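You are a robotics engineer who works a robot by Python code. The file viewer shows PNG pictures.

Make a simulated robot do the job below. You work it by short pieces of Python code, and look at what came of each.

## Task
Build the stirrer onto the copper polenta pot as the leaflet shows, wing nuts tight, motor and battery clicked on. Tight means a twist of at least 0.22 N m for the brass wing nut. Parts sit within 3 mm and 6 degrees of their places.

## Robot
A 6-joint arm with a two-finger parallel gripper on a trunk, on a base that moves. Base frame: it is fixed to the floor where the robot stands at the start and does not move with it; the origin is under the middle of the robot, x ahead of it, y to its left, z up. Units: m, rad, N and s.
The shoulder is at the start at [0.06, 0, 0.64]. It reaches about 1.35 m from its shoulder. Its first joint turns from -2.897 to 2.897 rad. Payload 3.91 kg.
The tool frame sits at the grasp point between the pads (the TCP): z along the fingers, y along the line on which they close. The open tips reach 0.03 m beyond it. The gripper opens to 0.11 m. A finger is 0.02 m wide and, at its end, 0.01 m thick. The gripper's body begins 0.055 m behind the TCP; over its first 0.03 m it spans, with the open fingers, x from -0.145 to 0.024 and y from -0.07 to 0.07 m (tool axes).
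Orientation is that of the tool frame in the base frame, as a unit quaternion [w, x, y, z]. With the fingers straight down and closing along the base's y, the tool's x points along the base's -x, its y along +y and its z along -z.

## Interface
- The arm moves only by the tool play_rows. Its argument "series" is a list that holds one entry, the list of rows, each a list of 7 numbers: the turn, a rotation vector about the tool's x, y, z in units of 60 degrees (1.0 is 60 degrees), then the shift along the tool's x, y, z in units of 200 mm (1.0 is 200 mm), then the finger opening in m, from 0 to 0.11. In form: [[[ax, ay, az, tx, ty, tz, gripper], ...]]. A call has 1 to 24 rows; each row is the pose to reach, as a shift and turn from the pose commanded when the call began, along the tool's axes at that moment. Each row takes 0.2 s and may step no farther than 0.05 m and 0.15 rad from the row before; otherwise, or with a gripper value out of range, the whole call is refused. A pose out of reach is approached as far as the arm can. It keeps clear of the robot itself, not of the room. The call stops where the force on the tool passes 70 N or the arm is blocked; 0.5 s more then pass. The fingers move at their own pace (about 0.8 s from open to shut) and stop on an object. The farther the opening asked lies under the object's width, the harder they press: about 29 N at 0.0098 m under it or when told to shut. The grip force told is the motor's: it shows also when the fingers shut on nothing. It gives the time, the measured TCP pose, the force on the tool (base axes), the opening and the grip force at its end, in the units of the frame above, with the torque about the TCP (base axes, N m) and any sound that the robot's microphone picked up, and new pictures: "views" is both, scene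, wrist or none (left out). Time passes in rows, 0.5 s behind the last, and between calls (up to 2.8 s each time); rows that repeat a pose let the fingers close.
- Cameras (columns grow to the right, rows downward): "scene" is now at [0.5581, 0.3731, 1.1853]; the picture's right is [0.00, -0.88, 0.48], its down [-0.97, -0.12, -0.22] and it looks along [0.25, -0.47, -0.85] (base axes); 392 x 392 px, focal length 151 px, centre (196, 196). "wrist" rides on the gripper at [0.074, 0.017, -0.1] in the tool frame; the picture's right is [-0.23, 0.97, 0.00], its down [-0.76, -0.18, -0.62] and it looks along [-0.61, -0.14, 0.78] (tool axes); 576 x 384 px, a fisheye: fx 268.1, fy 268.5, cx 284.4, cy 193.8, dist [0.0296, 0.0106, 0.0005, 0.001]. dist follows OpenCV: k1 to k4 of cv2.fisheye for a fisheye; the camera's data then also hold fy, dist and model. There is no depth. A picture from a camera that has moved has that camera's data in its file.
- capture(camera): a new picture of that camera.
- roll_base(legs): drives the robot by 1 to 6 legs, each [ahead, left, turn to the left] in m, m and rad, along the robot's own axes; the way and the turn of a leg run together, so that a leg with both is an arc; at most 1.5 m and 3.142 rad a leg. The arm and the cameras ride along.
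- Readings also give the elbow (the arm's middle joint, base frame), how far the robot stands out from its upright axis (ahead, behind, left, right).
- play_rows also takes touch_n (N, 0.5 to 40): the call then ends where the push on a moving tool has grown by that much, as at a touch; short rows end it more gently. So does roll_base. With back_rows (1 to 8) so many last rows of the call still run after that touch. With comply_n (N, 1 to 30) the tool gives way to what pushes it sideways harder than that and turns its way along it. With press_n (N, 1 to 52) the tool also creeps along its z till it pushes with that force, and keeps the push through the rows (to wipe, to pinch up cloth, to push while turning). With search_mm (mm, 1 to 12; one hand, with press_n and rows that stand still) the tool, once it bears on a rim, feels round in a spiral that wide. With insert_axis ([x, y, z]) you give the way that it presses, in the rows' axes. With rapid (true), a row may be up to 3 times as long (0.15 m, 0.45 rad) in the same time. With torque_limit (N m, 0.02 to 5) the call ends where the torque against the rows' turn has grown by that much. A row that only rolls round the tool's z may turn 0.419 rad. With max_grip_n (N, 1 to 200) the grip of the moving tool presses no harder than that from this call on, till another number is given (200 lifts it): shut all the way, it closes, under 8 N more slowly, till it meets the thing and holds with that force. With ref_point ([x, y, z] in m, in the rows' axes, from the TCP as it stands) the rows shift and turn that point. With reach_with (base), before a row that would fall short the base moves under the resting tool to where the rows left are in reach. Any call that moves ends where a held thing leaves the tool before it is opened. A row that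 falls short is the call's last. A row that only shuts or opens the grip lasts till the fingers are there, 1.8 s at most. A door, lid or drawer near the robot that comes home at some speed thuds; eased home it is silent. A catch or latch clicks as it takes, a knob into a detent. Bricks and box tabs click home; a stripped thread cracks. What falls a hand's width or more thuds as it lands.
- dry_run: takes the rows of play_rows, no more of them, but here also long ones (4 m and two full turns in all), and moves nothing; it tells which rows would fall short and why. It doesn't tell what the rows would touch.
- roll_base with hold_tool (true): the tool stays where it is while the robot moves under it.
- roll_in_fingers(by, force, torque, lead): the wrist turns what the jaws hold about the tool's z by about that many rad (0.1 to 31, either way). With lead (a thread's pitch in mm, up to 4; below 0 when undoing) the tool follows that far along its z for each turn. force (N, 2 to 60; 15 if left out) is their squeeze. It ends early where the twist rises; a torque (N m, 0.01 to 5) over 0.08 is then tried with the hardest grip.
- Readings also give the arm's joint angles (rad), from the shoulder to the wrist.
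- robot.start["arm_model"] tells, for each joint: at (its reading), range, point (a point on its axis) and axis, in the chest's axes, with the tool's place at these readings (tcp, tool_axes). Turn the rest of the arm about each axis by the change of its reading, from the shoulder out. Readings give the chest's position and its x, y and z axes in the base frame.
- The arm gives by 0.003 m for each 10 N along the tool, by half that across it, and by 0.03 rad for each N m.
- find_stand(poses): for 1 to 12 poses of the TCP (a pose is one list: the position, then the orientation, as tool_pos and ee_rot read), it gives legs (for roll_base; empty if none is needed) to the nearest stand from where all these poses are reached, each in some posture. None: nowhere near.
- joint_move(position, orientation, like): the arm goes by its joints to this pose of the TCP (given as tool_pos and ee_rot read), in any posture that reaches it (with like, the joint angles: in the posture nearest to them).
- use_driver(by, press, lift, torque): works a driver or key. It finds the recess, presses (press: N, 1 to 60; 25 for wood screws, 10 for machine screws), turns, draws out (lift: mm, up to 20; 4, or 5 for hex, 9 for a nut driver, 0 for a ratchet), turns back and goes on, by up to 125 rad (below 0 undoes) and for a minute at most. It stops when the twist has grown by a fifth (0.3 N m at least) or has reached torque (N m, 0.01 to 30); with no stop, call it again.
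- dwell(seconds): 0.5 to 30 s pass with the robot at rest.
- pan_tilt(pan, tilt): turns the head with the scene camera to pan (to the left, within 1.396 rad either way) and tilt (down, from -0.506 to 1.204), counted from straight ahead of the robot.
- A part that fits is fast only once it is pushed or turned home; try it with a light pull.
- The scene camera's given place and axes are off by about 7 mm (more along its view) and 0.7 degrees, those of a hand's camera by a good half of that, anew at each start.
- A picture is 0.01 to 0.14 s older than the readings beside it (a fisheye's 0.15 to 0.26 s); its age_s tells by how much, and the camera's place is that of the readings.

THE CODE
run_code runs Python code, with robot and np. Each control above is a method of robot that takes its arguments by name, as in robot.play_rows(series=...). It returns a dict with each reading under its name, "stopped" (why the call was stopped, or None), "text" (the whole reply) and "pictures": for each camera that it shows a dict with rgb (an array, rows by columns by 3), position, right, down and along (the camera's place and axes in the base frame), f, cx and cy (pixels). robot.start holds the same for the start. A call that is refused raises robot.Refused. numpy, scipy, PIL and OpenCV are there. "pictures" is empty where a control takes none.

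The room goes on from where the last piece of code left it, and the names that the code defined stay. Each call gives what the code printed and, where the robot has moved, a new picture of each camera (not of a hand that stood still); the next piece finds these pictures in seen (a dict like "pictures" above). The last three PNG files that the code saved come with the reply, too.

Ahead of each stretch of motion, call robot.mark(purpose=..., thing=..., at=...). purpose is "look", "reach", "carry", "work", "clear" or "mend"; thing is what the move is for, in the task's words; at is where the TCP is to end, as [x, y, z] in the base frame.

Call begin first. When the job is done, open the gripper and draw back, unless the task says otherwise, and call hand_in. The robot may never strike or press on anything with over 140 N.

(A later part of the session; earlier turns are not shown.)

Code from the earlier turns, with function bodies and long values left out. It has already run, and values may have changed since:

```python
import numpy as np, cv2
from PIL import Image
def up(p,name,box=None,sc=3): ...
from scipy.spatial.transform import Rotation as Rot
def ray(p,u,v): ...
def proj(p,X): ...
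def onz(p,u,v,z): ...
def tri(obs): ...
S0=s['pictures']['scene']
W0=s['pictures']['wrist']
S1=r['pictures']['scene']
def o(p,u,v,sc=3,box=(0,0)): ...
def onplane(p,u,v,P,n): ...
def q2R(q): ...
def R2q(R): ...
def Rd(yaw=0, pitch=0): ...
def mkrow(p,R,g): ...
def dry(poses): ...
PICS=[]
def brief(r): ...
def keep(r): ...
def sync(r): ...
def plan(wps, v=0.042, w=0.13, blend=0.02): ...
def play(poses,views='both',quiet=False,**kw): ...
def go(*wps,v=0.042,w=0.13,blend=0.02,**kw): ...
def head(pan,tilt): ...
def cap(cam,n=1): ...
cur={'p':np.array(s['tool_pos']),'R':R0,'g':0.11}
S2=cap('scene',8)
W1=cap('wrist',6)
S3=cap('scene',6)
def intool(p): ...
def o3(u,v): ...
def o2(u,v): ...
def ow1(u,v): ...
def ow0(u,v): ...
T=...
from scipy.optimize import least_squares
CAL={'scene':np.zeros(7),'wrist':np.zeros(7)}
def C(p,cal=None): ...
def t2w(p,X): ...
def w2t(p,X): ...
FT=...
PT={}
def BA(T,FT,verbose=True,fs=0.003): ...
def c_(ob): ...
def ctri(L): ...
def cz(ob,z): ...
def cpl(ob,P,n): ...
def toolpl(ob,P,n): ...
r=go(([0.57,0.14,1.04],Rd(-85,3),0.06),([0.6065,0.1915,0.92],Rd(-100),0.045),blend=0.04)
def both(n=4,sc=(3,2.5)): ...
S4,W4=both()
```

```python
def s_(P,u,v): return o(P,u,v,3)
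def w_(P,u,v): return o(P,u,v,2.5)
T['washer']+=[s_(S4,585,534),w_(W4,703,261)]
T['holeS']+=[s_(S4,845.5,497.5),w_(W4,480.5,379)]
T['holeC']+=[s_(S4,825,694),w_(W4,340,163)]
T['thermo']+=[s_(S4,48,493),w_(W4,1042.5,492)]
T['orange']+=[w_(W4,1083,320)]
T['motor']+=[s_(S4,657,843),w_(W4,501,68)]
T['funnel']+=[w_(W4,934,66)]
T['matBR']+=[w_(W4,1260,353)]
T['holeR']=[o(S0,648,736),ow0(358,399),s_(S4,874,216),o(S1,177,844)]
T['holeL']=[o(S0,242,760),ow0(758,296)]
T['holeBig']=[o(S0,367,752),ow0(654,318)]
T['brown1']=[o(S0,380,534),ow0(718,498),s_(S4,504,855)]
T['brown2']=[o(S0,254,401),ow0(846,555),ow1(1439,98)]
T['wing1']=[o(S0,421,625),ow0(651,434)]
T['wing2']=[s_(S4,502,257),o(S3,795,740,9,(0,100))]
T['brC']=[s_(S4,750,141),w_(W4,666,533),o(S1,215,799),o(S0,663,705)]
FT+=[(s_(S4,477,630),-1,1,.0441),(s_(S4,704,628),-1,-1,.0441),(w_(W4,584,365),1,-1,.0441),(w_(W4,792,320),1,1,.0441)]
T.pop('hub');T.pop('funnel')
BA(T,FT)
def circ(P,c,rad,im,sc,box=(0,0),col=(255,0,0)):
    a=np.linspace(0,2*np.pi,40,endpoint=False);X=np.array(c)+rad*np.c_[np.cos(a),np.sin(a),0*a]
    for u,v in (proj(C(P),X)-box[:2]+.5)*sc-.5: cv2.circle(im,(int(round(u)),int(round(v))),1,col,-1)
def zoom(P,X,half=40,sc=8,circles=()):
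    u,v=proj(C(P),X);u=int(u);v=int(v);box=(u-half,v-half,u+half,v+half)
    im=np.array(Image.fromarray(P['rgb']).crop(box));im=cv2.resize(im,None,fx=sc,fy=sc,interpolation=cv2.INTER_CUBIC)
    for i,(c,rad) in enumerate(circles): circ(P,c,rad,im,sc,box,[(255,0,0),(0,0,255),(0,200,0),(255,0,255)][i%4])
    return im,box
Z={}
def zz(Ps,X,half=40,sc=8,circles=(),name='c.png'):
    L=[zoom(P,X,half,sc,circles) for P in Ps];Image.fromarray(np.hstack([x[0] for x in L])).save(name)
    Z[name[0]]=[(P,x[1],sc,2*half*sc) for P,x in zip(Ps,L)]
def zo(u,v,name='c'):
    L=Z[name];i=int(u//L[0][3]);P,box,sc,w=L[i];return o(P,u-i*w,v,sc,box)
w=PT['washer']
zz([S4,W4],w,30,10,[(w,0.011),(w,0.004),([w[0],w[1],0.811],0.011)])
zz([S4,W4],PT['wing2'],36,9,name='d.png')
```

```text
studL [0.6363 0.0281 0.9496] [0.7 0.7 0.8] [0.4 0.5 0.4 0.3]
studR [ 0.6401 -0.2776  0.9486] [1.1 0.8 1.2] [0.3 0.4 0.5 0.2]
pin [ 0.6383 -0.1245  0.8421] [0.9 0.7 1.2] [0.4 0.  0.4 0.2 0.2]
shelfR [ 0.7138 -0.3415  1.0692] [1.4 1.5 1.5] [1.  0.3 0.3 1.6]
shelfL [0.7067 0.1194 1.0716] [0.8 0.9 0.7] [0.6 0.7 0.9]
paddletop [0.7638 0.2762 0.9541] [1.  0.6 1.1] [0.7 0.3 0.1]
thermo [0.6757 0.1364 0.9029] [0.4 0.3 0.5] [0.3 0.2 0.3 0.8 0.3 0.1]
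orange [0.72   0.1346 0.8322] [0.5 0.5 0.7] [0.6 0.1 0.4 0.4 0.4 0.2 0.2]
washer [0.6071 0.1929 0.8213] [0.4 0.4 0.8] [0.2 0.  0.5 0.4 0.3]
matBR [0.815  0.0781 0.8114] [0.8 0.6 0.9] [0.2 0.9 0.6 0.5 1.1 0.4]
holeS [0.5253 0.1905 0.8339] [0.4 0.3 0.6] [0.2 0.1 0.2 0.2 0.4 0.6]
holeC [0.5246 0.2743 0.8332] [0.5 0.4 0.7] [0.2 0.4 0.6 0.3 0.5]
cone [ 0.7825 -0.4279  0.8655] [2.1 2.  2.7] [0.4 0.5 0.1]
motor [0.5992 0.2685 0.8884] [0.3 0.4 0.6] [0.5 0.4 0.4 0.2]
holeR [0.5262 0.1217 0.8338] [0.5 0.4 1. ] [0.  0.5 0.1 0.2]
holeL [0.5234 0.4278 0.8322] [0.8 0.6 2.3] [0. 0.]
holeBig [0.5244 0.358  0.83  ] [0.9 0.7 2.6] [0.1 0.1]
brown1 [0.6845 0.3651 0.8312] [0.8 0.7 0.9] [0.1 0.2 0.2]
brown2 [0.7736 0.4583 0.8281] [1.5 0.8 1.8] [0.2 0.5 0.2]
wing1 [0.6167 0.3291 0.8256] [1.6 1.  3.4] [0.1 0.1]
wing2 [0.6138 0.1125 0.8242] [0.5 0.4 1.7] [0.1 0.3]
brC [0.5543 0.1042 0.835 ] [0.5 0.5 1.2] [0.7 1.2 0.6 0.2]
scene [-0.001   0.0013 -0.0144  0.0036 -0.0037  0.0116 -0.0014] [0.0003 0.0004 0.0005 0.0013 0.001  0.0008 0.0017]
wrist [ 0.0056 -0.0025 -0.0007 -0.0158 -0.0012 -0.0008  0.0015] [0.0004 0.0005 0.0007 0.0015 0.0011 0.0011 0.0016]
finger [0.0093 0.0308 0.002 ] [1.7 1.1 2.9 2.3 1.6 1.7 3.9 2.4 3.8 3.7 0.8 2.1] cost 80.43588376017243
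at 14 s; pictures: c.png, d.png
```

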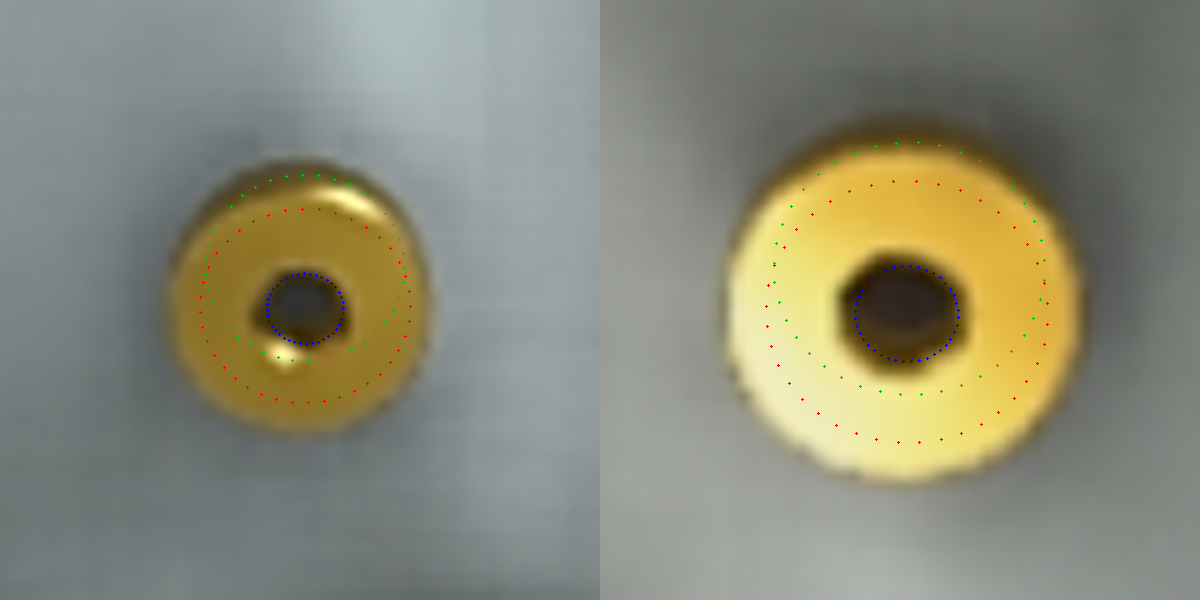

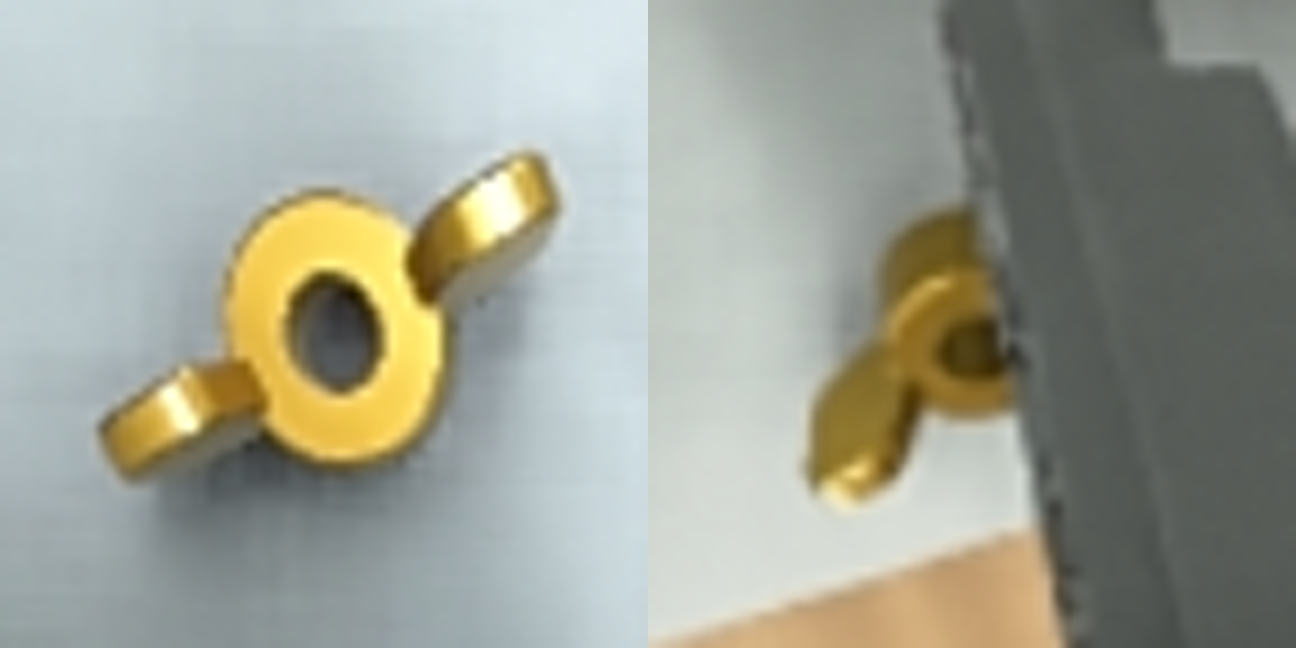

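```python
BA(T,FT[:1],verbose=False)
for (ob,sx,sy,wd) in FT: print(ob[0]['cam'],sx,sy,wd,toolpl(ob,[0,0,0.03],[0,0,1]))
print(PT['washer'],PT['pin'],PT['matBR'])
zz([S4,W4],t2w(S4,[0,0,0.03]),60,6)
zz([S3,W1],t2w(S3,[0,0.055,0.03]),35,9,name='d.png')
```

```text
scene [-0.0001  0.0013 -0.0148  0.0031 -0.0052  0.0113  0.0001] [0.0006 0.0005 0.0005 0.0015 0.0014 0.0009 0.0018]
wrist [ 0.0056 -0.0022 -0.0008 -0.0148 -0.0017 -0.0015  0.0018] [0.0007 0.0007 0.0008 0.002  0.0015 0.0012 0.0017]
finger [0.0112 0.0297 0.0004] [0.1] cost 32.409168235848085
scene -1 1 0.11 [-0.0111  0.0556  0.03  ]
scene 1 1 0.11 [0.0081 0.0552 0.03  ]
scene -1 -1 0.11 [-0.0106 -0.0588  0.03  ]
scene 1 -1 0.11 [ 0.0086 -0.0589  0.03  ]
wrist 1 -1 0.11 [ 0.0101 -0.0557  0.03  ]
wrist -1 -1 0.11 [-0.0096 -0.0558  0.03  ]
wrist 1 1 0.11 [0.0101 0.0588 0.03  ]
wrist -1 1 0.11 [-0.0089  0.0582  0.03  ]
scene -1 1 0.0441 [-0.0073  0.0224  0.03  ]
scene -1 -1 0.0441 [-0.0071 -0.0247  0.03  ]
wrist 1 -1 0.0441 [ 0.0093 -0.0244  0.03  ]
wrist 1 1 0.0441 [0.0094 0.0228 0.03  ]
[0.6068 0.1929 0.8214] [ 0.6382 -0.1248  0.842 ] [0.8149 0.078  0.8111]
at 14 s; pictures: c.png, d.png
```

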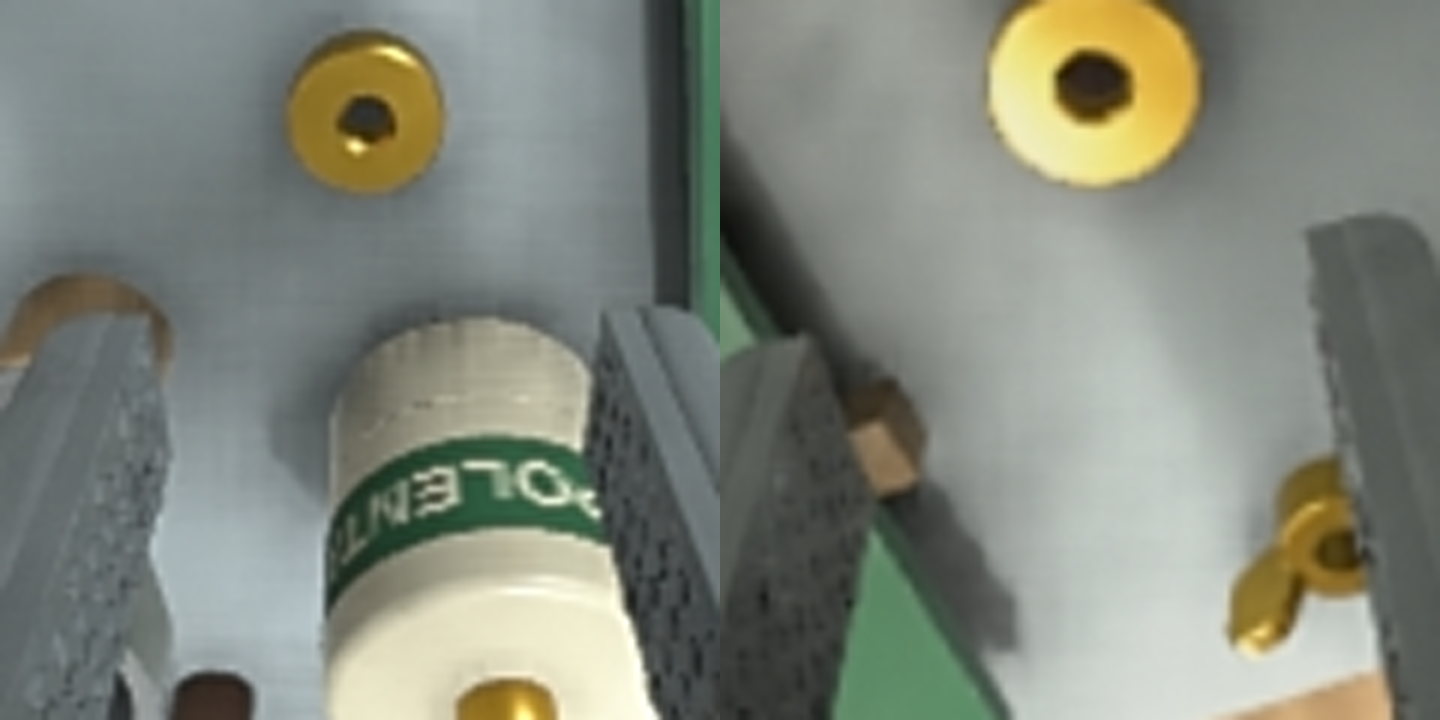

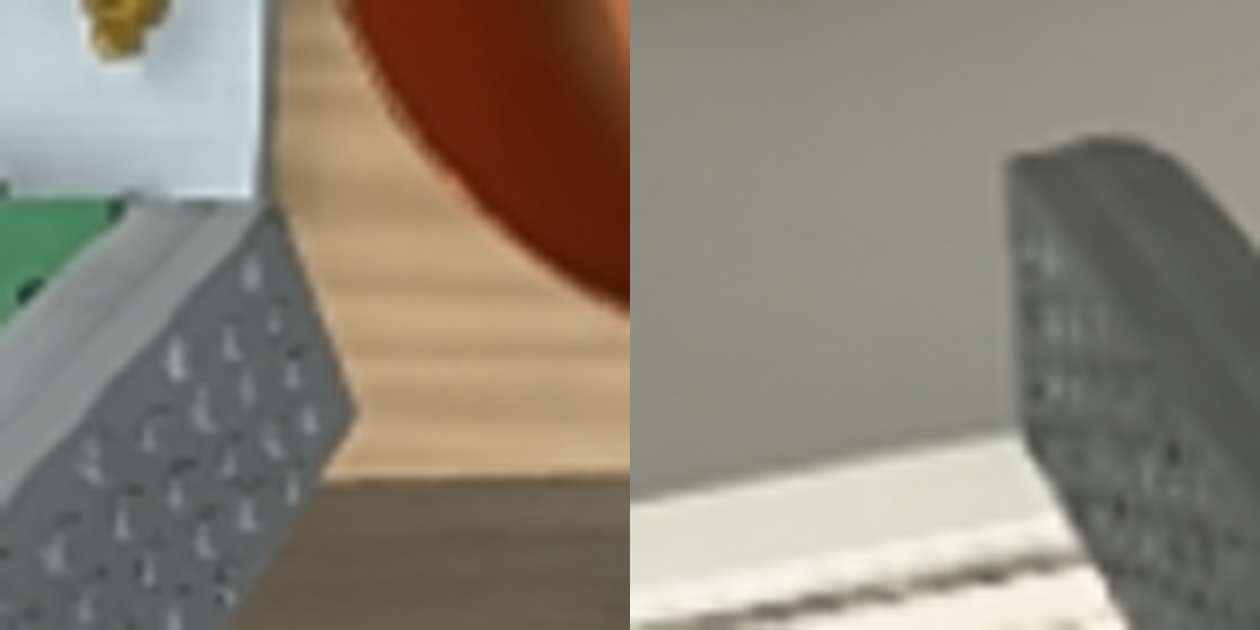

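```python
for p in (W0,W1,W4,S3,S4): print(p['cam'],p['head'],intool(p),q2R(p['tq']).inv().apply(p['right']))
rc=robot.capture(camera='scene');print(rc['text'],rc.keys())
for k in seen: print(k,seen[k]['position'],seen[k]['along'])
print(S4['position'],S4['along'],W4['position'],W4['along'])
for p in PICS[-2:]: print(p['cam'],p['position'],intool(p))
```

```text
wrist [-0.503, -0.251] (array([ 0.0743,  0.0169, -0.1006]), array([-0.6063, -0.1392,  0.783 ])) [-0.2244  0.9746 -0.0003]
wrist [-0.002, -0.497] (array([ 0.0739,  0.0172, -0.102 ]), array([-0.6071, -0.142 ,  0.7819])) [-0.2283  0.9735 -0.0006]
wrist [-0.002, 0.541] (array([ 0.0729,  0.0146, -0.1019]), array([-0.6077, -0.1426,  0.7812])) [-0.2285  0.9736 -0.0001]
scene [-0.002, 0.541] (array([-0.0558, -0.0004, -0.0333]), array([ 0.5158, -0.0004,  0.8567])) [ 0.0009 -1.     -0.0011]
scene [-0.002, 0.541] (array([-0.056 , -0.0015, -0.0332]), array([ 0.5148, -0.0005,  0.8573])) [ 0.0004 -1.     -0.0008]
taken dict_keys(['stopped', 'text', 'taken', 'pictures'])
scene [0.5955 0.1356 0.9538] [ 0.084   0.5113 -0.8553]
wrist [0.6336 0.2596 1.0229] [-0.2471 -0.5709 -0.7829]
[0.5955 0.1356 0.9538] [ 0.084   0.5113 -0.8553] [0.6336 0.2596 1.0229] [-0.2471 -0.5709 -0.7829]
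scene [0.5955 0.1356 0.9538] (array([-0.056 , -0.0015, -0.0332]), array([ 0.5148, -0.0005,  0.8573]))
wrist [0.6336 0.2596 1.0229] (array([ 0.0729,  0.0146, -0.1019]), array([-0.6077, -0.1426,  0.7812]))
at 14 s; pictures: none, as the robot has not moved
```

```python
def frame(p):
    M=np.c_[p['right'],p['down'],p['along']];U,_,Vt=np.linalg.svd(M);return U@Vt
WN=(np.array([0.074,0.017,-0.1008]),Rot.concatenate([q2R(p['tq']).inv()*Rot.from_matrix(frame(p)) for p in (W0,W1,W4)]).mean().as_matrix())
def headpose(pan,tilt,prm=(0.085,0.13,0.0983,0.025)):
    fw=np.array([np.sin(tilt),np.cos(tilt)*np.sin(pan),np.cos(tilt)*np.cos(pan)]);rt=np.array([0,-np.cos(pan),np.sin(pan)]);dn=np.cross(fw,rt)
    return np.array([-prm[0],0,-prm[1]])+prm[2]*fw-prm[3]*dn,np.c_[rt,dn,fw]
for p in (S0,S1,S2,S3,S4):
    a,M=headpose(*p['head']);print(intool(p)[0]-a,(Rot.from_matrix(M).inv()*q2R(p['tq']).inv()*Rot.from_matrix(frame(p))).as_rotvec())
for (ob,sx,sy,wd) in FT:
    if ob[0]['cam']=='wrist': print(sx,sy,wd,toolpl((W0,ob[1],ob[2]),[0,0,0.03],[0,0,1]))
print(toolpl(ow0(456,398),[0,0,0.03],[0,0,1]),toolpl(ow0(943,294),[0,0,0.03],[0,0,1]))
for P in (S0,S1,S3,S4,W0,W1,W4):
    L=[(PT[k],ob) for k in T for ob in T[k] if ob[0] is P]
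    f=lambda x:np.ravel([proj(C(P,{P['cam']:CAL[P['cam']]+np.r_[x,0]}),X)-ob[1:] for X,ob in L])
    so=least_squares(f,np.zeros(6),x_scale=.001);print(P['cam'],len(L),so.x,np.std(so.fun))
Image.fromarray(cv2.resize(((S3['rgb'].astype(int)+S4['rgb'])//2).astype(np.uint8),None,fx=3,fy=3)).save('a.png')
```

```text
[-0.0003  0.0002  0.0005] [ 0.0009 -0.0025 -0.0017]
[-0.0002  0.0001  0.0004] [ 0.0016 -0.0001 -0.0006]
[ 0.     -0.0004 -0.0005] [-0.0004 -0.0003  0.0012]
[-0.     -0.0002 -0.0005] [-0.001  -0.0013  0.0003]
[-0.0002 -0.0013 -0.0003] [ 0.0002 -0.0012 -0.0003]
1 -1 0.11 [ 0.0112 -0.0549  0.03  ]
-1 -1 0.11 [-0.0082 -0.0548  0.03  ]
1 1 0.11 [0.0117 0.0584 0.03  ]
-1 1 0.11 [-0.0071  0.0578  0.03  ]
1 -1 0.0441 [ 0.0116 -0.0212  0.03  ]
1 1 0.0441 [0.0119 0.0255 0.03  ]
[ 0.0111 -0.0543  0.03  ] [0.0119 0.0586 0.03  ]
scene 19 [-0.0003  0.0012 -0.0001  0.0026  0.0011  0.0011] 0.21265218984035225
scene 13 [-0.0023 -0.0013 -0.0005 -0.0018  0.0046 -0.0029] 0.30372970552462397
scene 12 [-0.0013  0.0014 -0.0002  0.0021  0.0018  0.0004] 0.2265780095202605
scene 9 [ 0.     -0.      0.      0.0003 -0.0002  0.0006] 0.11846018498085517
wrist 12 [ 0.0015  0.0022  0.0006  0.005  -0.003  -0.0027] 0.2778405216750278
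wrist 10 [ 0.      0.0025  0.0008  0.0061 -0.0011  0.0004] 0.2876039493544339
wrist 8 [-0.0002  0.0003  0.0001  0.0023  0.0013  0.0003] 0.18946774740006928
at 14 s; pictures: a.png
```

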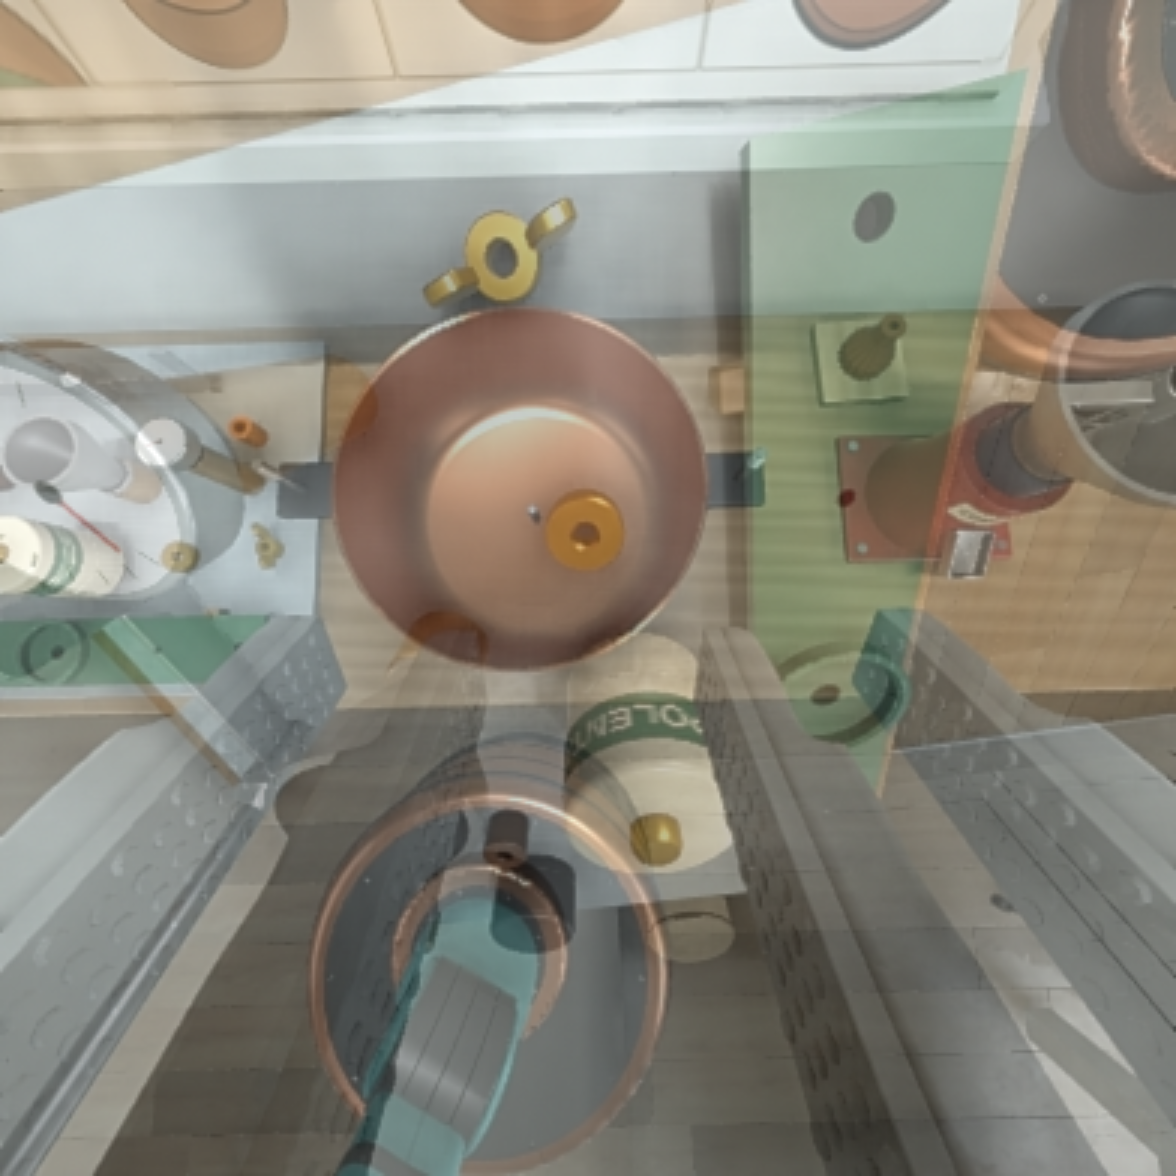

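```python
r=go(([0.6068,0.1929,0.855],None,None),v=0.03,views=None,quiet=True)
r=go(([0.6068,0.1929,0.8428],None,None),v=0.006,touch_n=5,views=None)
def grip(g,**kw):
    return play([(cur['p'],cur['R'],g)],**kw)
if not r['stopped']:
    r=grip(0.0)
S5,W5=both()
```

```text
t 16.4 pos [0.6062, 0.191, 0.8445] q [-0.003, 0.765, 0.644, 0.0] F [0.4, 1.0, -0.3] T [0.0, 0.02, 0.03] w 0.0441 gf 0.0 stop None J [-0.335, 0.019, 0.0, 1.97, 0.005, 1.15, 2.077]
   > joints allow a turn about the tool's z of: [0.873, -5.061]
t 17.4 pos [0.6057, 0.1906, 0.8441] q [0.0, 0.764, 0.645, 0.001] F [-0.8, 0.6, 0.1] T [0.01, 0.0, -0.02] w 0.0269 gf 28.3 stop None J [-0.337, 0.017, 0.0, 1.974, 0.0, 1.145, 2.079]
   > mean force: [0.01, -0.06, 0.16]
   > joints allow a turn about the tool's z of: [0.873, -5.061]
at 17 s; pictures: scene, wrist, a.png, b.png
```

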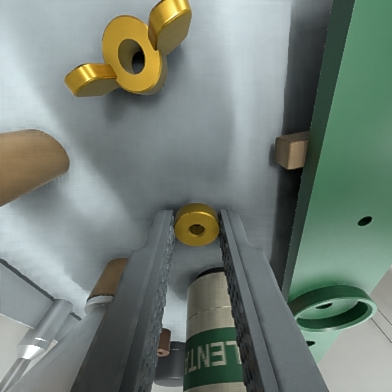

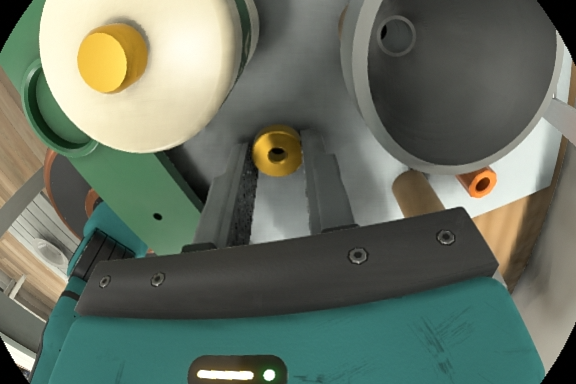

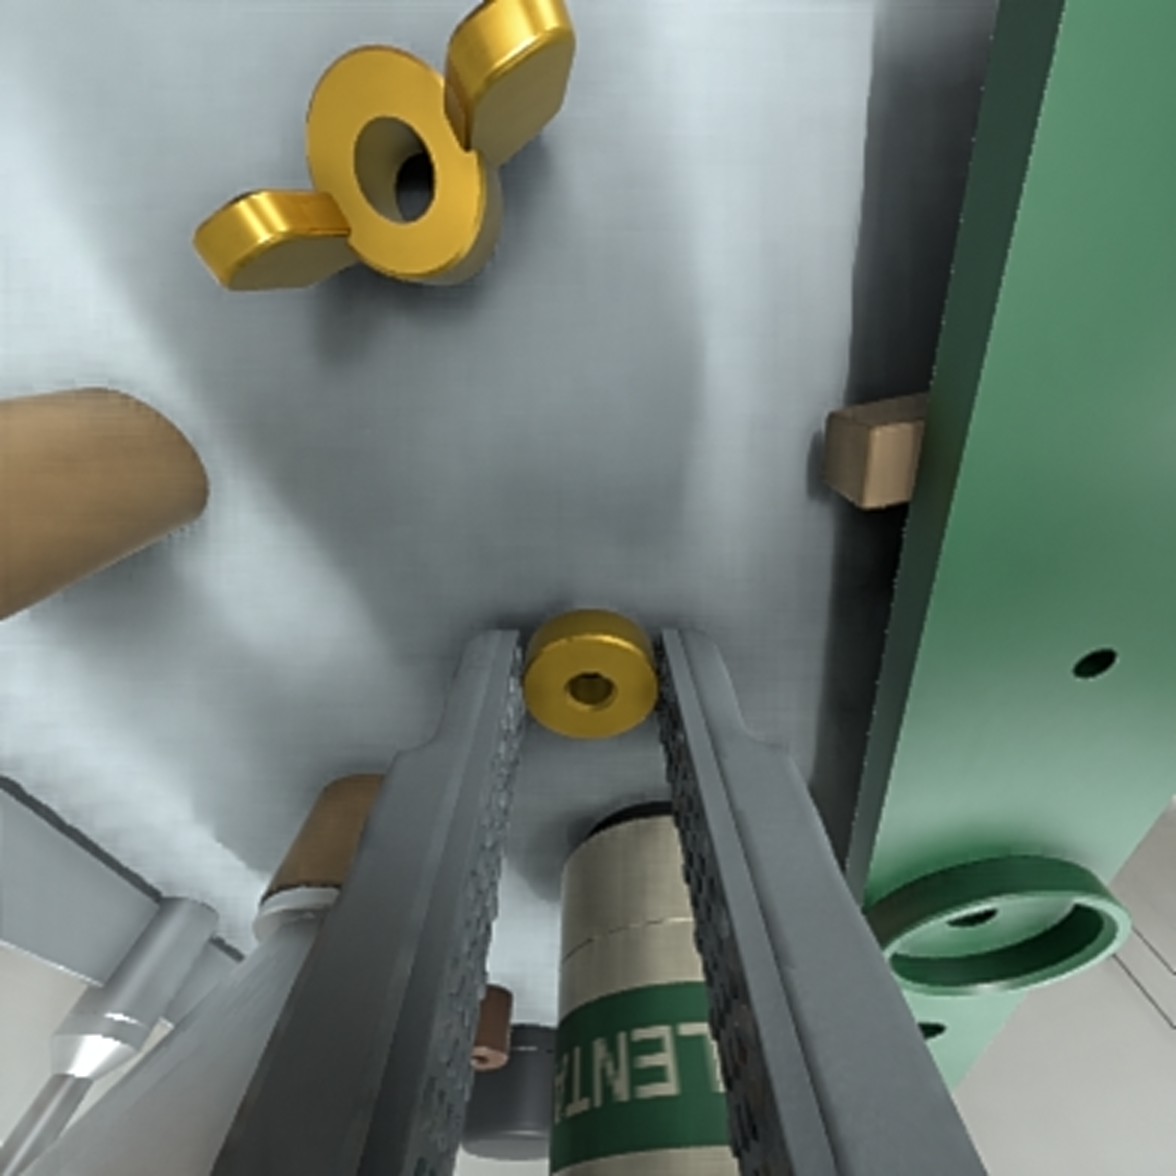

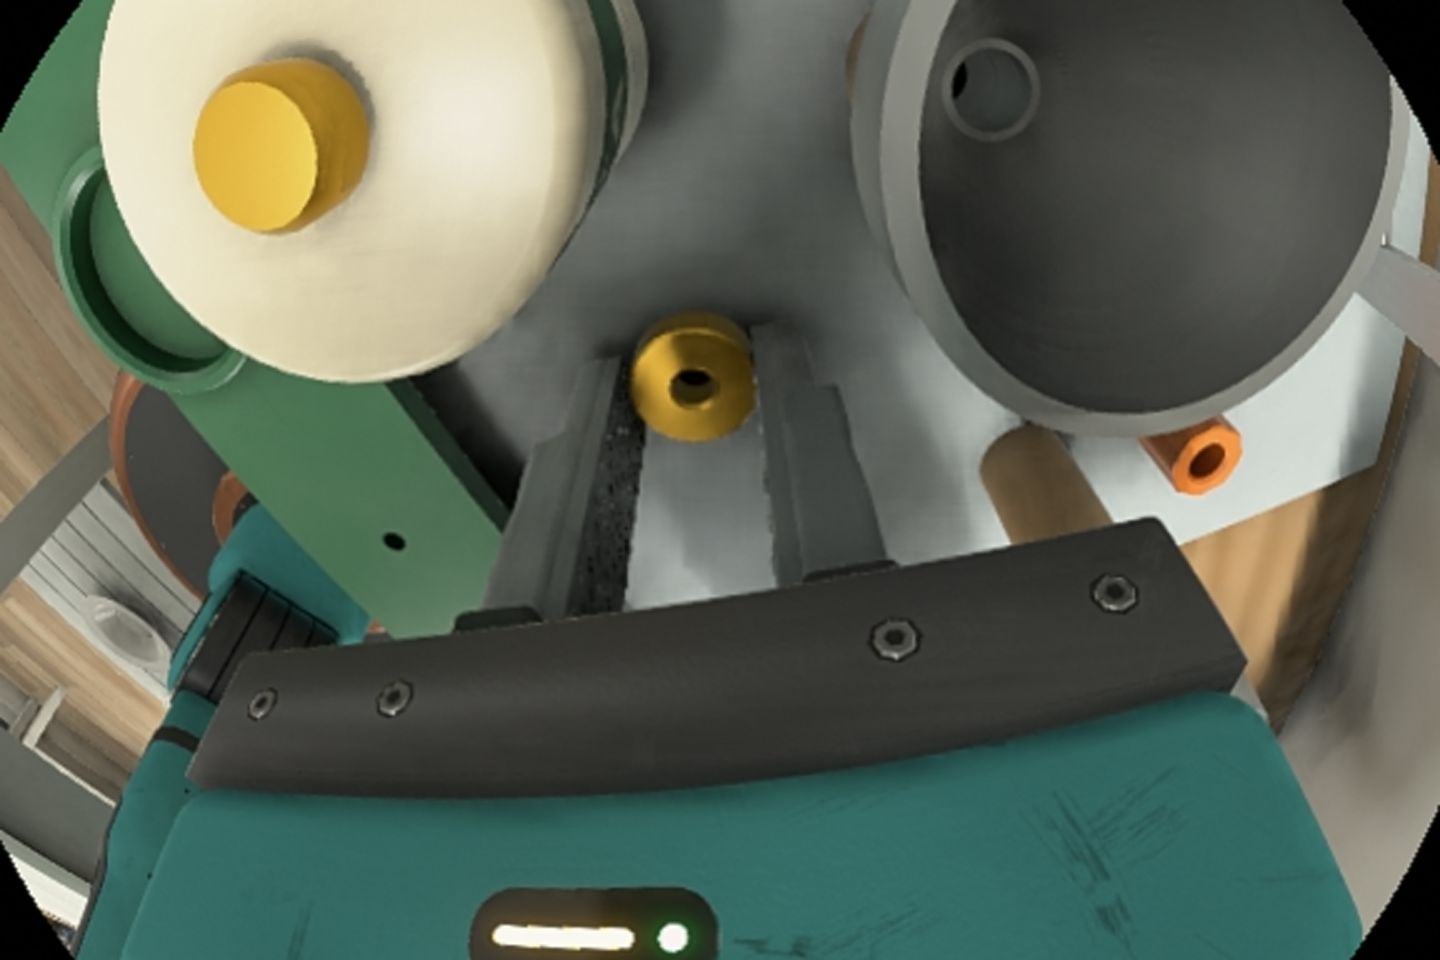

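```python
def nudge(r,a=0.5):
    cur['p']=cur['p']+a*(np.array(r['tool_pos'])-cur['p']);cur['R']=Rot.from_rotvec(0.5*a*(q2R(r['ee_rot'])*cur['R'].inv()).as_rotvec())*cur['R']
nudge(r,0.85)
robot.mark(purpose="carry",thing="brass washer",at=[0.638,-0.125,0.846])
r=go(([0.606,0.19,1.005],None,None),([0.622,-0.125,1.005],Rd(-92),None),([0.636,-0.125,0.895],Rd(-90),None),blend=0.025)
print(r['stands out'])
S6,W6=both()
```

```text
t 21.9 pos [0.6351, -0.1255, 0.896] q [0.001, 0.709, 0.705, 0.001] F [0.1, -0.8, -0.3] T [-0.02, -0.04, 0.02] w 0.0269 gf 28.7 stop None J [0.215, 0.009, 0.0, 1.883, 0.002, 1.244, 1.361]
   > joints allow a turn about the tool's z of: [1.571, -4.363]
[0.693, 0.305, 0.305, 0.305]
at 22 s; pictures: scene, wrist, a.png, b.png
```

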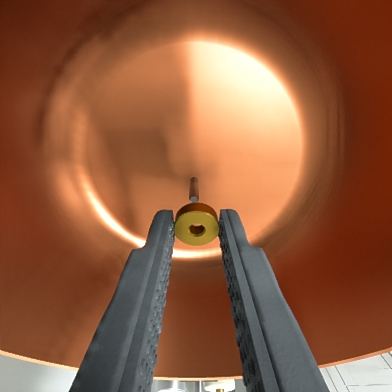

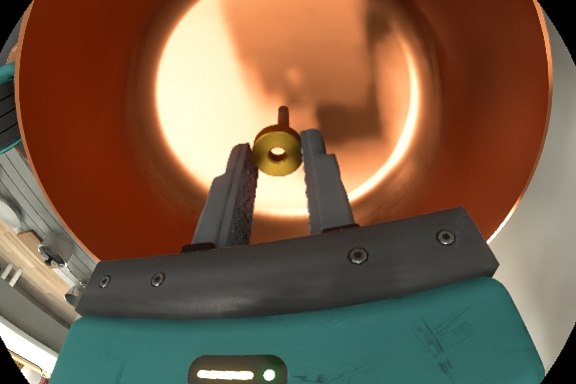

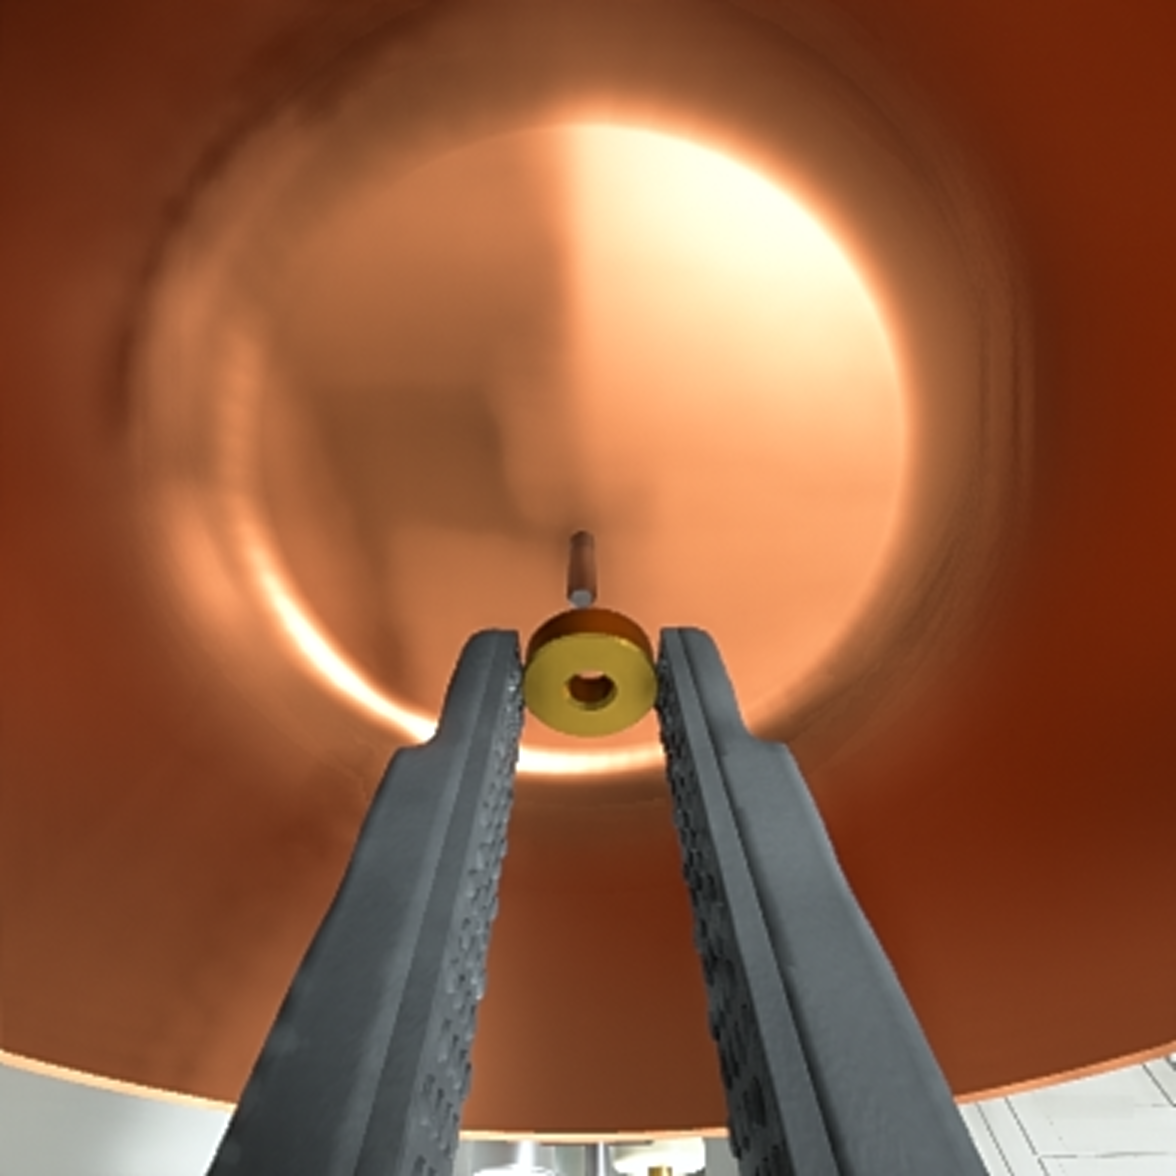

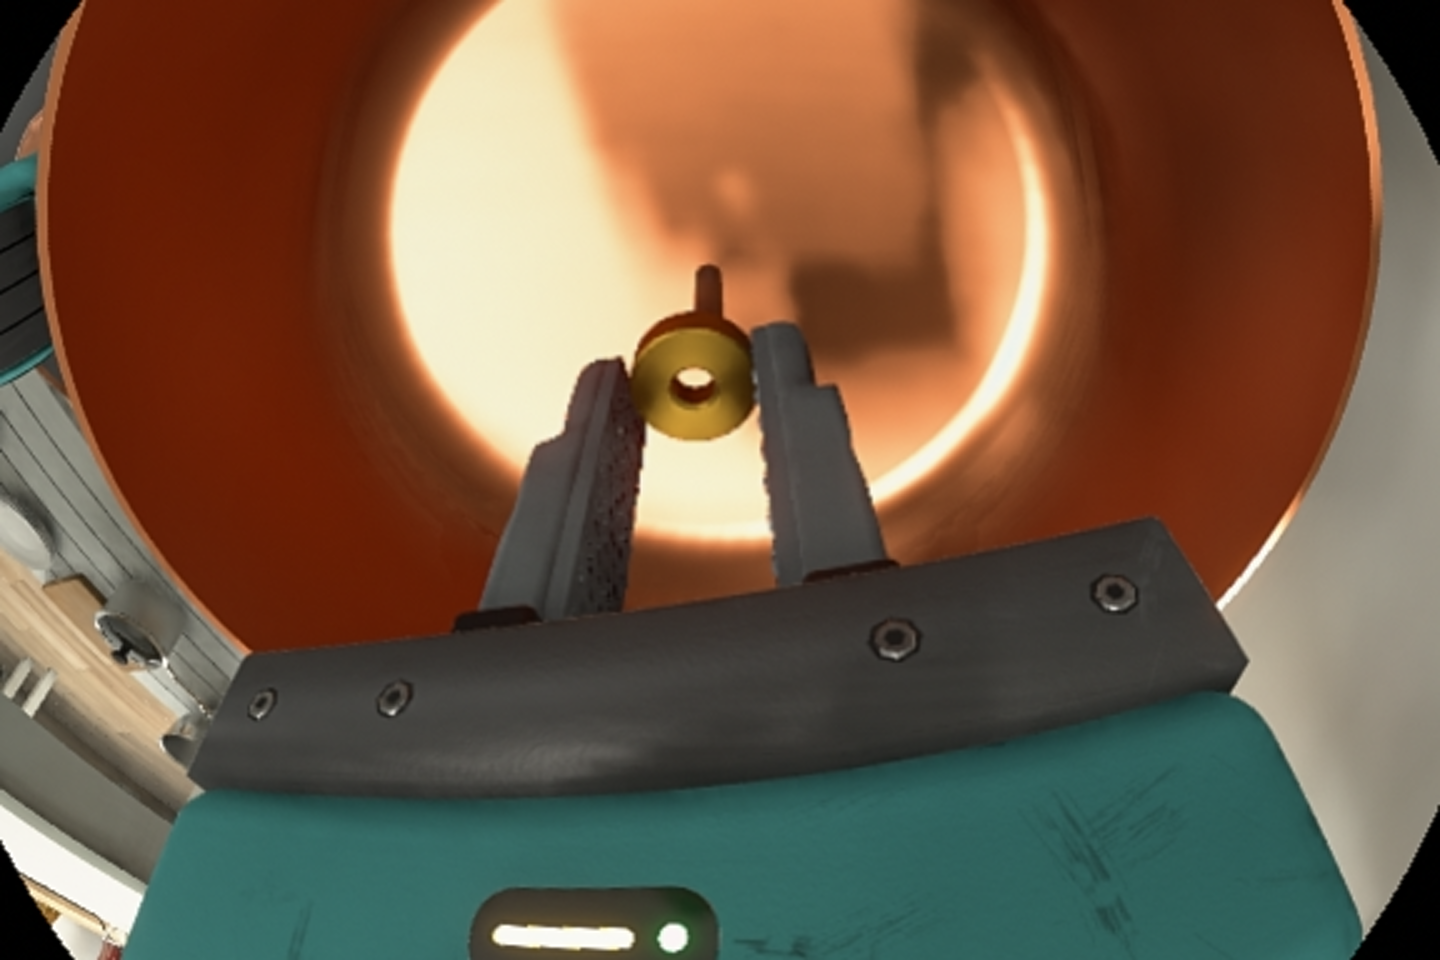

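```python
STOP={};DEV={}
def nominal(p):
    return WN if p['cam']=='wrist' else headpose(*p['head'])
def skey(p): return tuple(np.round(p['tp'],4))
def tpose(p,stop=None):
    d=(STOP if stop is None else stop).get(skey(p),np.zeros(6))
    if '_R' not in p or p.get('_q')!=tuple(p['tq']): p['_R']=q2R(p['tq']).as_matrix();p['_q']=tuple(p['tq'])
    return p['tp']+d[:3],cv2.Rodrigues(np.array(d[3:],float))[0]@p['_R']
def C(p,cal=None,stop=None,dev=None):
    c=(cal or CAL)[p['cam']].copy();c[:6]+=(DEV if dev is None else dev).get(p.get('dev'),0);q=dict(p)
    a,M=nominal(p);tp,R=tpose(p,stop)
    q['position']=tp+R@(a+M@c[:3]);q['right'],q['down'],q['along']=(R@M@cv2.Rodrigues(c[3:6])[0]).T;q['f']=p['f']*(1+c[6])
    if 'fy' in p:q['fy']=p['fy']*(1+c[6])
    return q
def t2w(p,X,stop=None): tp,R=tpose(p,stop);return tp+np.array(X)@R.T
def w2t(p,X): tp,R=tpose(p);return (np.array(X)-tp)@R
for p,n in ((S0,'a'),(S1,'b'),(S2,'c'),(S3,'d')):p['dev']=n
DS={'a':.002,'b':.002,'c':.003,'d':.004}
TT={}
def BA(verbose=True,fs=0.002):
    names=list(T);X0=np.array([ctri(T[k])[0] for k in names])
    tn=list(TT);Y0=np.array([w2t(TT[k][0][0],ctri(TT[k][:2])[0]) for k in tn]).reshape(-1,3)
    sk=list({skey(ob[0]) for k in T for ob in T[k]});dk=list(DS)
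    i1=17+6*len(sk);i2=i1+6*len(dk);i3=i2+3*len(names)
    def res(x,det=False):
        cal={'scene':x[:7],'wrist':x[7:14]};hw,zt,dy=x[14:17];st=dict(zip(sk,x[17:i1].reshape(-1,6)));dv=dict(zip(dk,x[i1:i2].reshape(-1,6)))
        R=[];D={};cache={}
        def cc(p):
            if id(p) not in cache: cache[id(p)]=C(p,cal,st,dv)
            return cache[id(p)]
        for k,Xk in zip(names,x[i2:i3].reshape(-1,3)):
            e=[proj(cc(p),Xk)-(u,v) for p,u,v in T[k]];R+=list(np.ravel(e)/0.35)
            if det:D[k]=np.round(np.linalg.norm(e,axis=1),1)
        for k,Xk in zip(tn,x[i3:].reshape(-1,3)):
            e=[proj(cc(p),t2w(p,Xk,st))-(u,v) for p,u,v in TT[k]];R+=list(np.ravel(e)/0.35)+[Xk[1]/0.0003]
            if det:print('tool',k,Xk,np.round(np.linalg.norm(e,axis=1),1))
        e=[proj(cc(p),t2w(p,[sx*hw,sy*(w/2+dy),zt],st))-(u,v) for (p,u,v),sx,sy,w in FT];D['ft']=np.round(np.linalg.norm(e,axis=1),1);R+=list(np.ravel(e)/0.7)
        R+=list(x[:7]/[.007,.007,.012,.012,.012,.012,fs])+list(x[7:14]/[.004,.004,.007,.007,.007,.007,fs])+[(hw-.01)/.002,(zt-.03)/.002,dy/.001]
        for k in sk:R+=list(st[k]/[.0005,.0005,.0005,.0015,.0015,.0015])
        for k in dk:R+=list(dv[k]/(DS[k]*np.array([1,1,1,4,4,1.])))
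        return D if det else np.array(R)
    x0=np.r_[CAL['scene'],CAL['wrist'],.01,.03,0.001,np.ravel([STOP.get(k,np.zeros(6)) for k in sk]),np.ravel([DEV.get(k,np.zeros(6)) for k in dk]),X0.ravel(),Y0.ravel()]
    sol=least_squares(res,x0,loss='soft_l1',f_scale=1.5,x_scale=0.001,max_nfev=15)
    x=sol.x;CAL['scene']=x[:7];CAL['wrist']=x[7:14];STOP.update(zip(sk,x[17:i1].reshape(-1,6)));DEV.update(zip(dk,x[i1:i2].reshape(-1,6)))
    sd=np.sqrt(np.diag(np.linalg.inv(sol.jac.T@sol.jac)));D=res(x,True)
    for i,k in enumerate(names):
        PT[k]=x[i2+3*i:i2+3+3*i]
        if verbose: print(k,PT[k],np.round(sd[i2+3*i:i2+3+3*i]*1000,1),D[k])
    print('scene',x[:7],sd[:7]);print('wrist',x[7:14],sd[7:14]);print('finger',x[14:17],D['ft'],'cost',sol.cost)
T['holeS']+=[s_(S5,1095,663),w_(W5,394,541)]
T['orange']+=[w_(W5,1207,459)]
T['motor']+=[w_(W5,256,157)]
T['matBR']+=[w_(W5,1375,465)]
T['wing2']+=[s_(S5,395,171)]
T['brown1']+=[s_(S5,483,1054)]
FT+=[(s_(S6,517,630),-1,1,.0269),(s_(S6,662,627),-1,-1,.0269),(w_(W6,621,356),1,-1,.0269),(w_(W6,752,327),1,1,.0269)]
TT['washer']=[s_(S6,591,688),w_(W6,694.5,386.5)]
BA();print(DEV);print(STOP)
zz([S6,W6],t2w(S6,[0,0,0.04]),42,8)
```

```text
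tool washer [0.0014 0.0001 0.0226] [0.2 0.3]
studL [0.6354 0.027  0.951 ] [0.8 0.6 1.3] [0.5 0.2 0.2 0.3]
studR [ 0.638  -0.2772  0.9505] [1.3 1.  1.6] [0.1 0.3 0.5 0.3]
pin [ 0.6374 -0.125   0.843 ] [1.  0.7 1.5] [0.2 0.2 0.4 0.1 0.1]
shelfR [ 0.7137 -0.343   1.0675] [2.  1.8 1.8] [0.4 0.2 0.1 1.1]
shelfL [0.7068 0.1175 1.0723] [0.9 0.9 1.3] [0.3 0.2 0.4]
paddletop [0.7631 0.2757 0.9553] [1.  0.7 1.6] [0.4 0.2 0.2]
thermo [0.6749 0.1355 0.9035] [0.7 0.4 1.3] [0.2 0.1 0.4 0.2 0.  0.1]
orange [0.7198 0.1344 0.8331] [0.8 0.6 1.4] [0.4 0.3 0.1 0.3 0.1 0.2 0.3 0.3]
washer [0.6067 0.1922 0.8216] [0.6 0.4 1.4] [0.2 0.1 0.2 0.1 0.1]
matBR [0.8144 0.0777 0.8126] [1.  0.7 1.5] [0.3 0.8 0.5 0.3 0.6 0.4 0.4]
holeS [0.5249 0.1897 0.8343] [0.6 0.4 1.3] [0.  0.2 0.1 0.3 0.1 0.1 0.1 0.5]
holeC [0.5242 0.2733 0.8341] [0.7 0.5 1.4] [0.2 0.3 0.3 0.1 0.3]
cone [ 0.7843 -0.4303  0.8614] [3.2 2.6 3.3] [0.2 0.2 0.1]
motor [0.5984 0.2673 0.8895] [0.6 0.4 1.3] [0.4 0.1 0.6 0.  0.1]
holeR [0.5257 0.121  0.835 ] [0.7 0.5 1.4] [0.1 0.5 0.1 0.1]
holeL [0.5228 0.4263 0.8352] [0.9 0.7 2.3] [0. 0.]
holeBig [0.5238 0.3569 0.8329] [0.9 0.7 2.4] [0.1 0.1]
brown1 [0.6832 0.364  0.8315] [1.  0.7 1.5] [0.3 0.3 0.6 1.2]
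brown2 [0.7708 0.4567 0.8312] [1.5 0.9 2.1] [0.1 0.1 0.2]
wing1 [0.6158 0.328  0.8273] [1.4 0.9 2.9] [0.1 0.1]
wing2 [0.6129 0.1118 0.8262] [0.7 0.5 1.6] [0.3 0.3 0.1]
brC [0.5533 0.103  0.8342] [0.7 0.5 1.5] [0.2 0.5 0.4 0.6]
scene [ 0.      0.0006 -0.0151  0.0024 -0.0049  0.0131 -0.0016] [0.0003 0.0007 0.001  0.0027 0.0027 0.0022 0.0018]
wrist [ 0.0039  0.0014  0.0008 -0.0068 -0.0004  0.0004 -0.0006] [0.0003 0.0008 0.001  0.002  0.0017 0.0018 0.0014]
finger [0.0095 0.028  0.001 ] [0.2 0.7 0.5 0.3 0.5 0.6 0.5 1.  0.5 0.4 0.1 0.5 0.4 0.2 0.3 0.7] cost 55.15661940271304
{'a': array([ 0.0003,  0.0019,  0.0009,  0.0018, -0.0007,  0.0004]), 'b': array([-0.0011,  0.0007,  0.0002,  0.0019,  0.0035, -0.0016]), 'c': array([ 0.0016,  0.0021, -0.0002,  0.0037, -0.0031,  0.0007]), 'd': array([-0.002 ,  0.0036,  0.0009,  0.0031,  0.0027, -0.0013])}
{(np.float64(0.4243), np.float64(0.416), np.float64(1.1337)): array([-0.    ,  0.    , -0.0001, -0.0011,  0.0003,  0.0032]), (np.float64(0.6057), np.float64(0.1906), np.float64(0.8441)): array([ 0.0009,  0.0001, -0.0004,  0.0015,  0.0008, -0.0029]), (np.float64(0.6064), np.float64(0.1907), np.float64(0.9208)): array([-0.001 , -0.0001,  0.0006, -0.0012, -0.0005,  0.0007]), (np.float64(0.4244), np.float64(0.4161), np.float64(1.1333)): array([-0.    , -0.    , -0.0001, -0.0004,  0.0007,  0.0003]), (np.float64(0.5091), np.float64(-0.1743), np.float64(1.1405)): array([ 0.0001, -0.    ,  0.0001,  0.0027, -0.0007, -0.0017])}
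at 22 s; pictures: c.png
```

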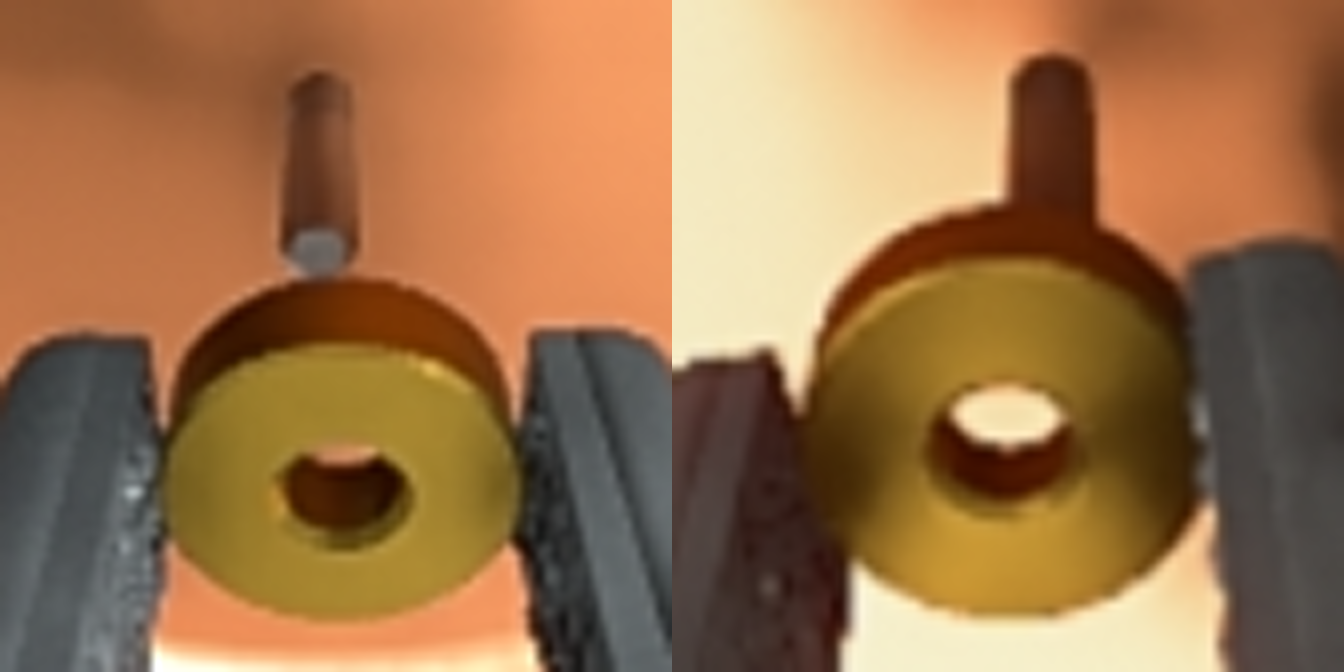

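```python
pb=ctri([zo(321,102),zo(1051,90)]);print(pb)
print('top',cpl(zo(319,251),pb[0],[0,1,0]),cz(zo(319,251),0.843))
wh=ctri([zo(343,487),zo(1005,443)]);print(wh,w2t(S6,wh[0]))
T['pin']+=[zo(319,251)];T['pinbase']=[zo(321,102),zo(1051,90)]
b=pb[0]
zz([S6,W6],t2w(S6,[0,0,0.04]),42,8,[(b,0.004),(wh[0],0.0142),([b[0],b[1],0.842],0.004),(wh[0]-[0,0,0.01],0.0142)])
print(cur['p'],S6['tp'])
```

```text
(array([ 0.6378, -0.1254,  0.806 ]), [0.1, 0.1])
top [ 0.6375 -0.1254  0.8408] [ 0.6374 -0.1268  0.843 ]
(array([ 0.6353, -0.1241,  0.873 ]), [0.0, 0.0]) [0.0014 0.0001 0.023 ]
[ 0.636 -0.125  0.895] [ 0.6351 -0.1255  0.896 ]
at 22 s; pictures: c.png
```

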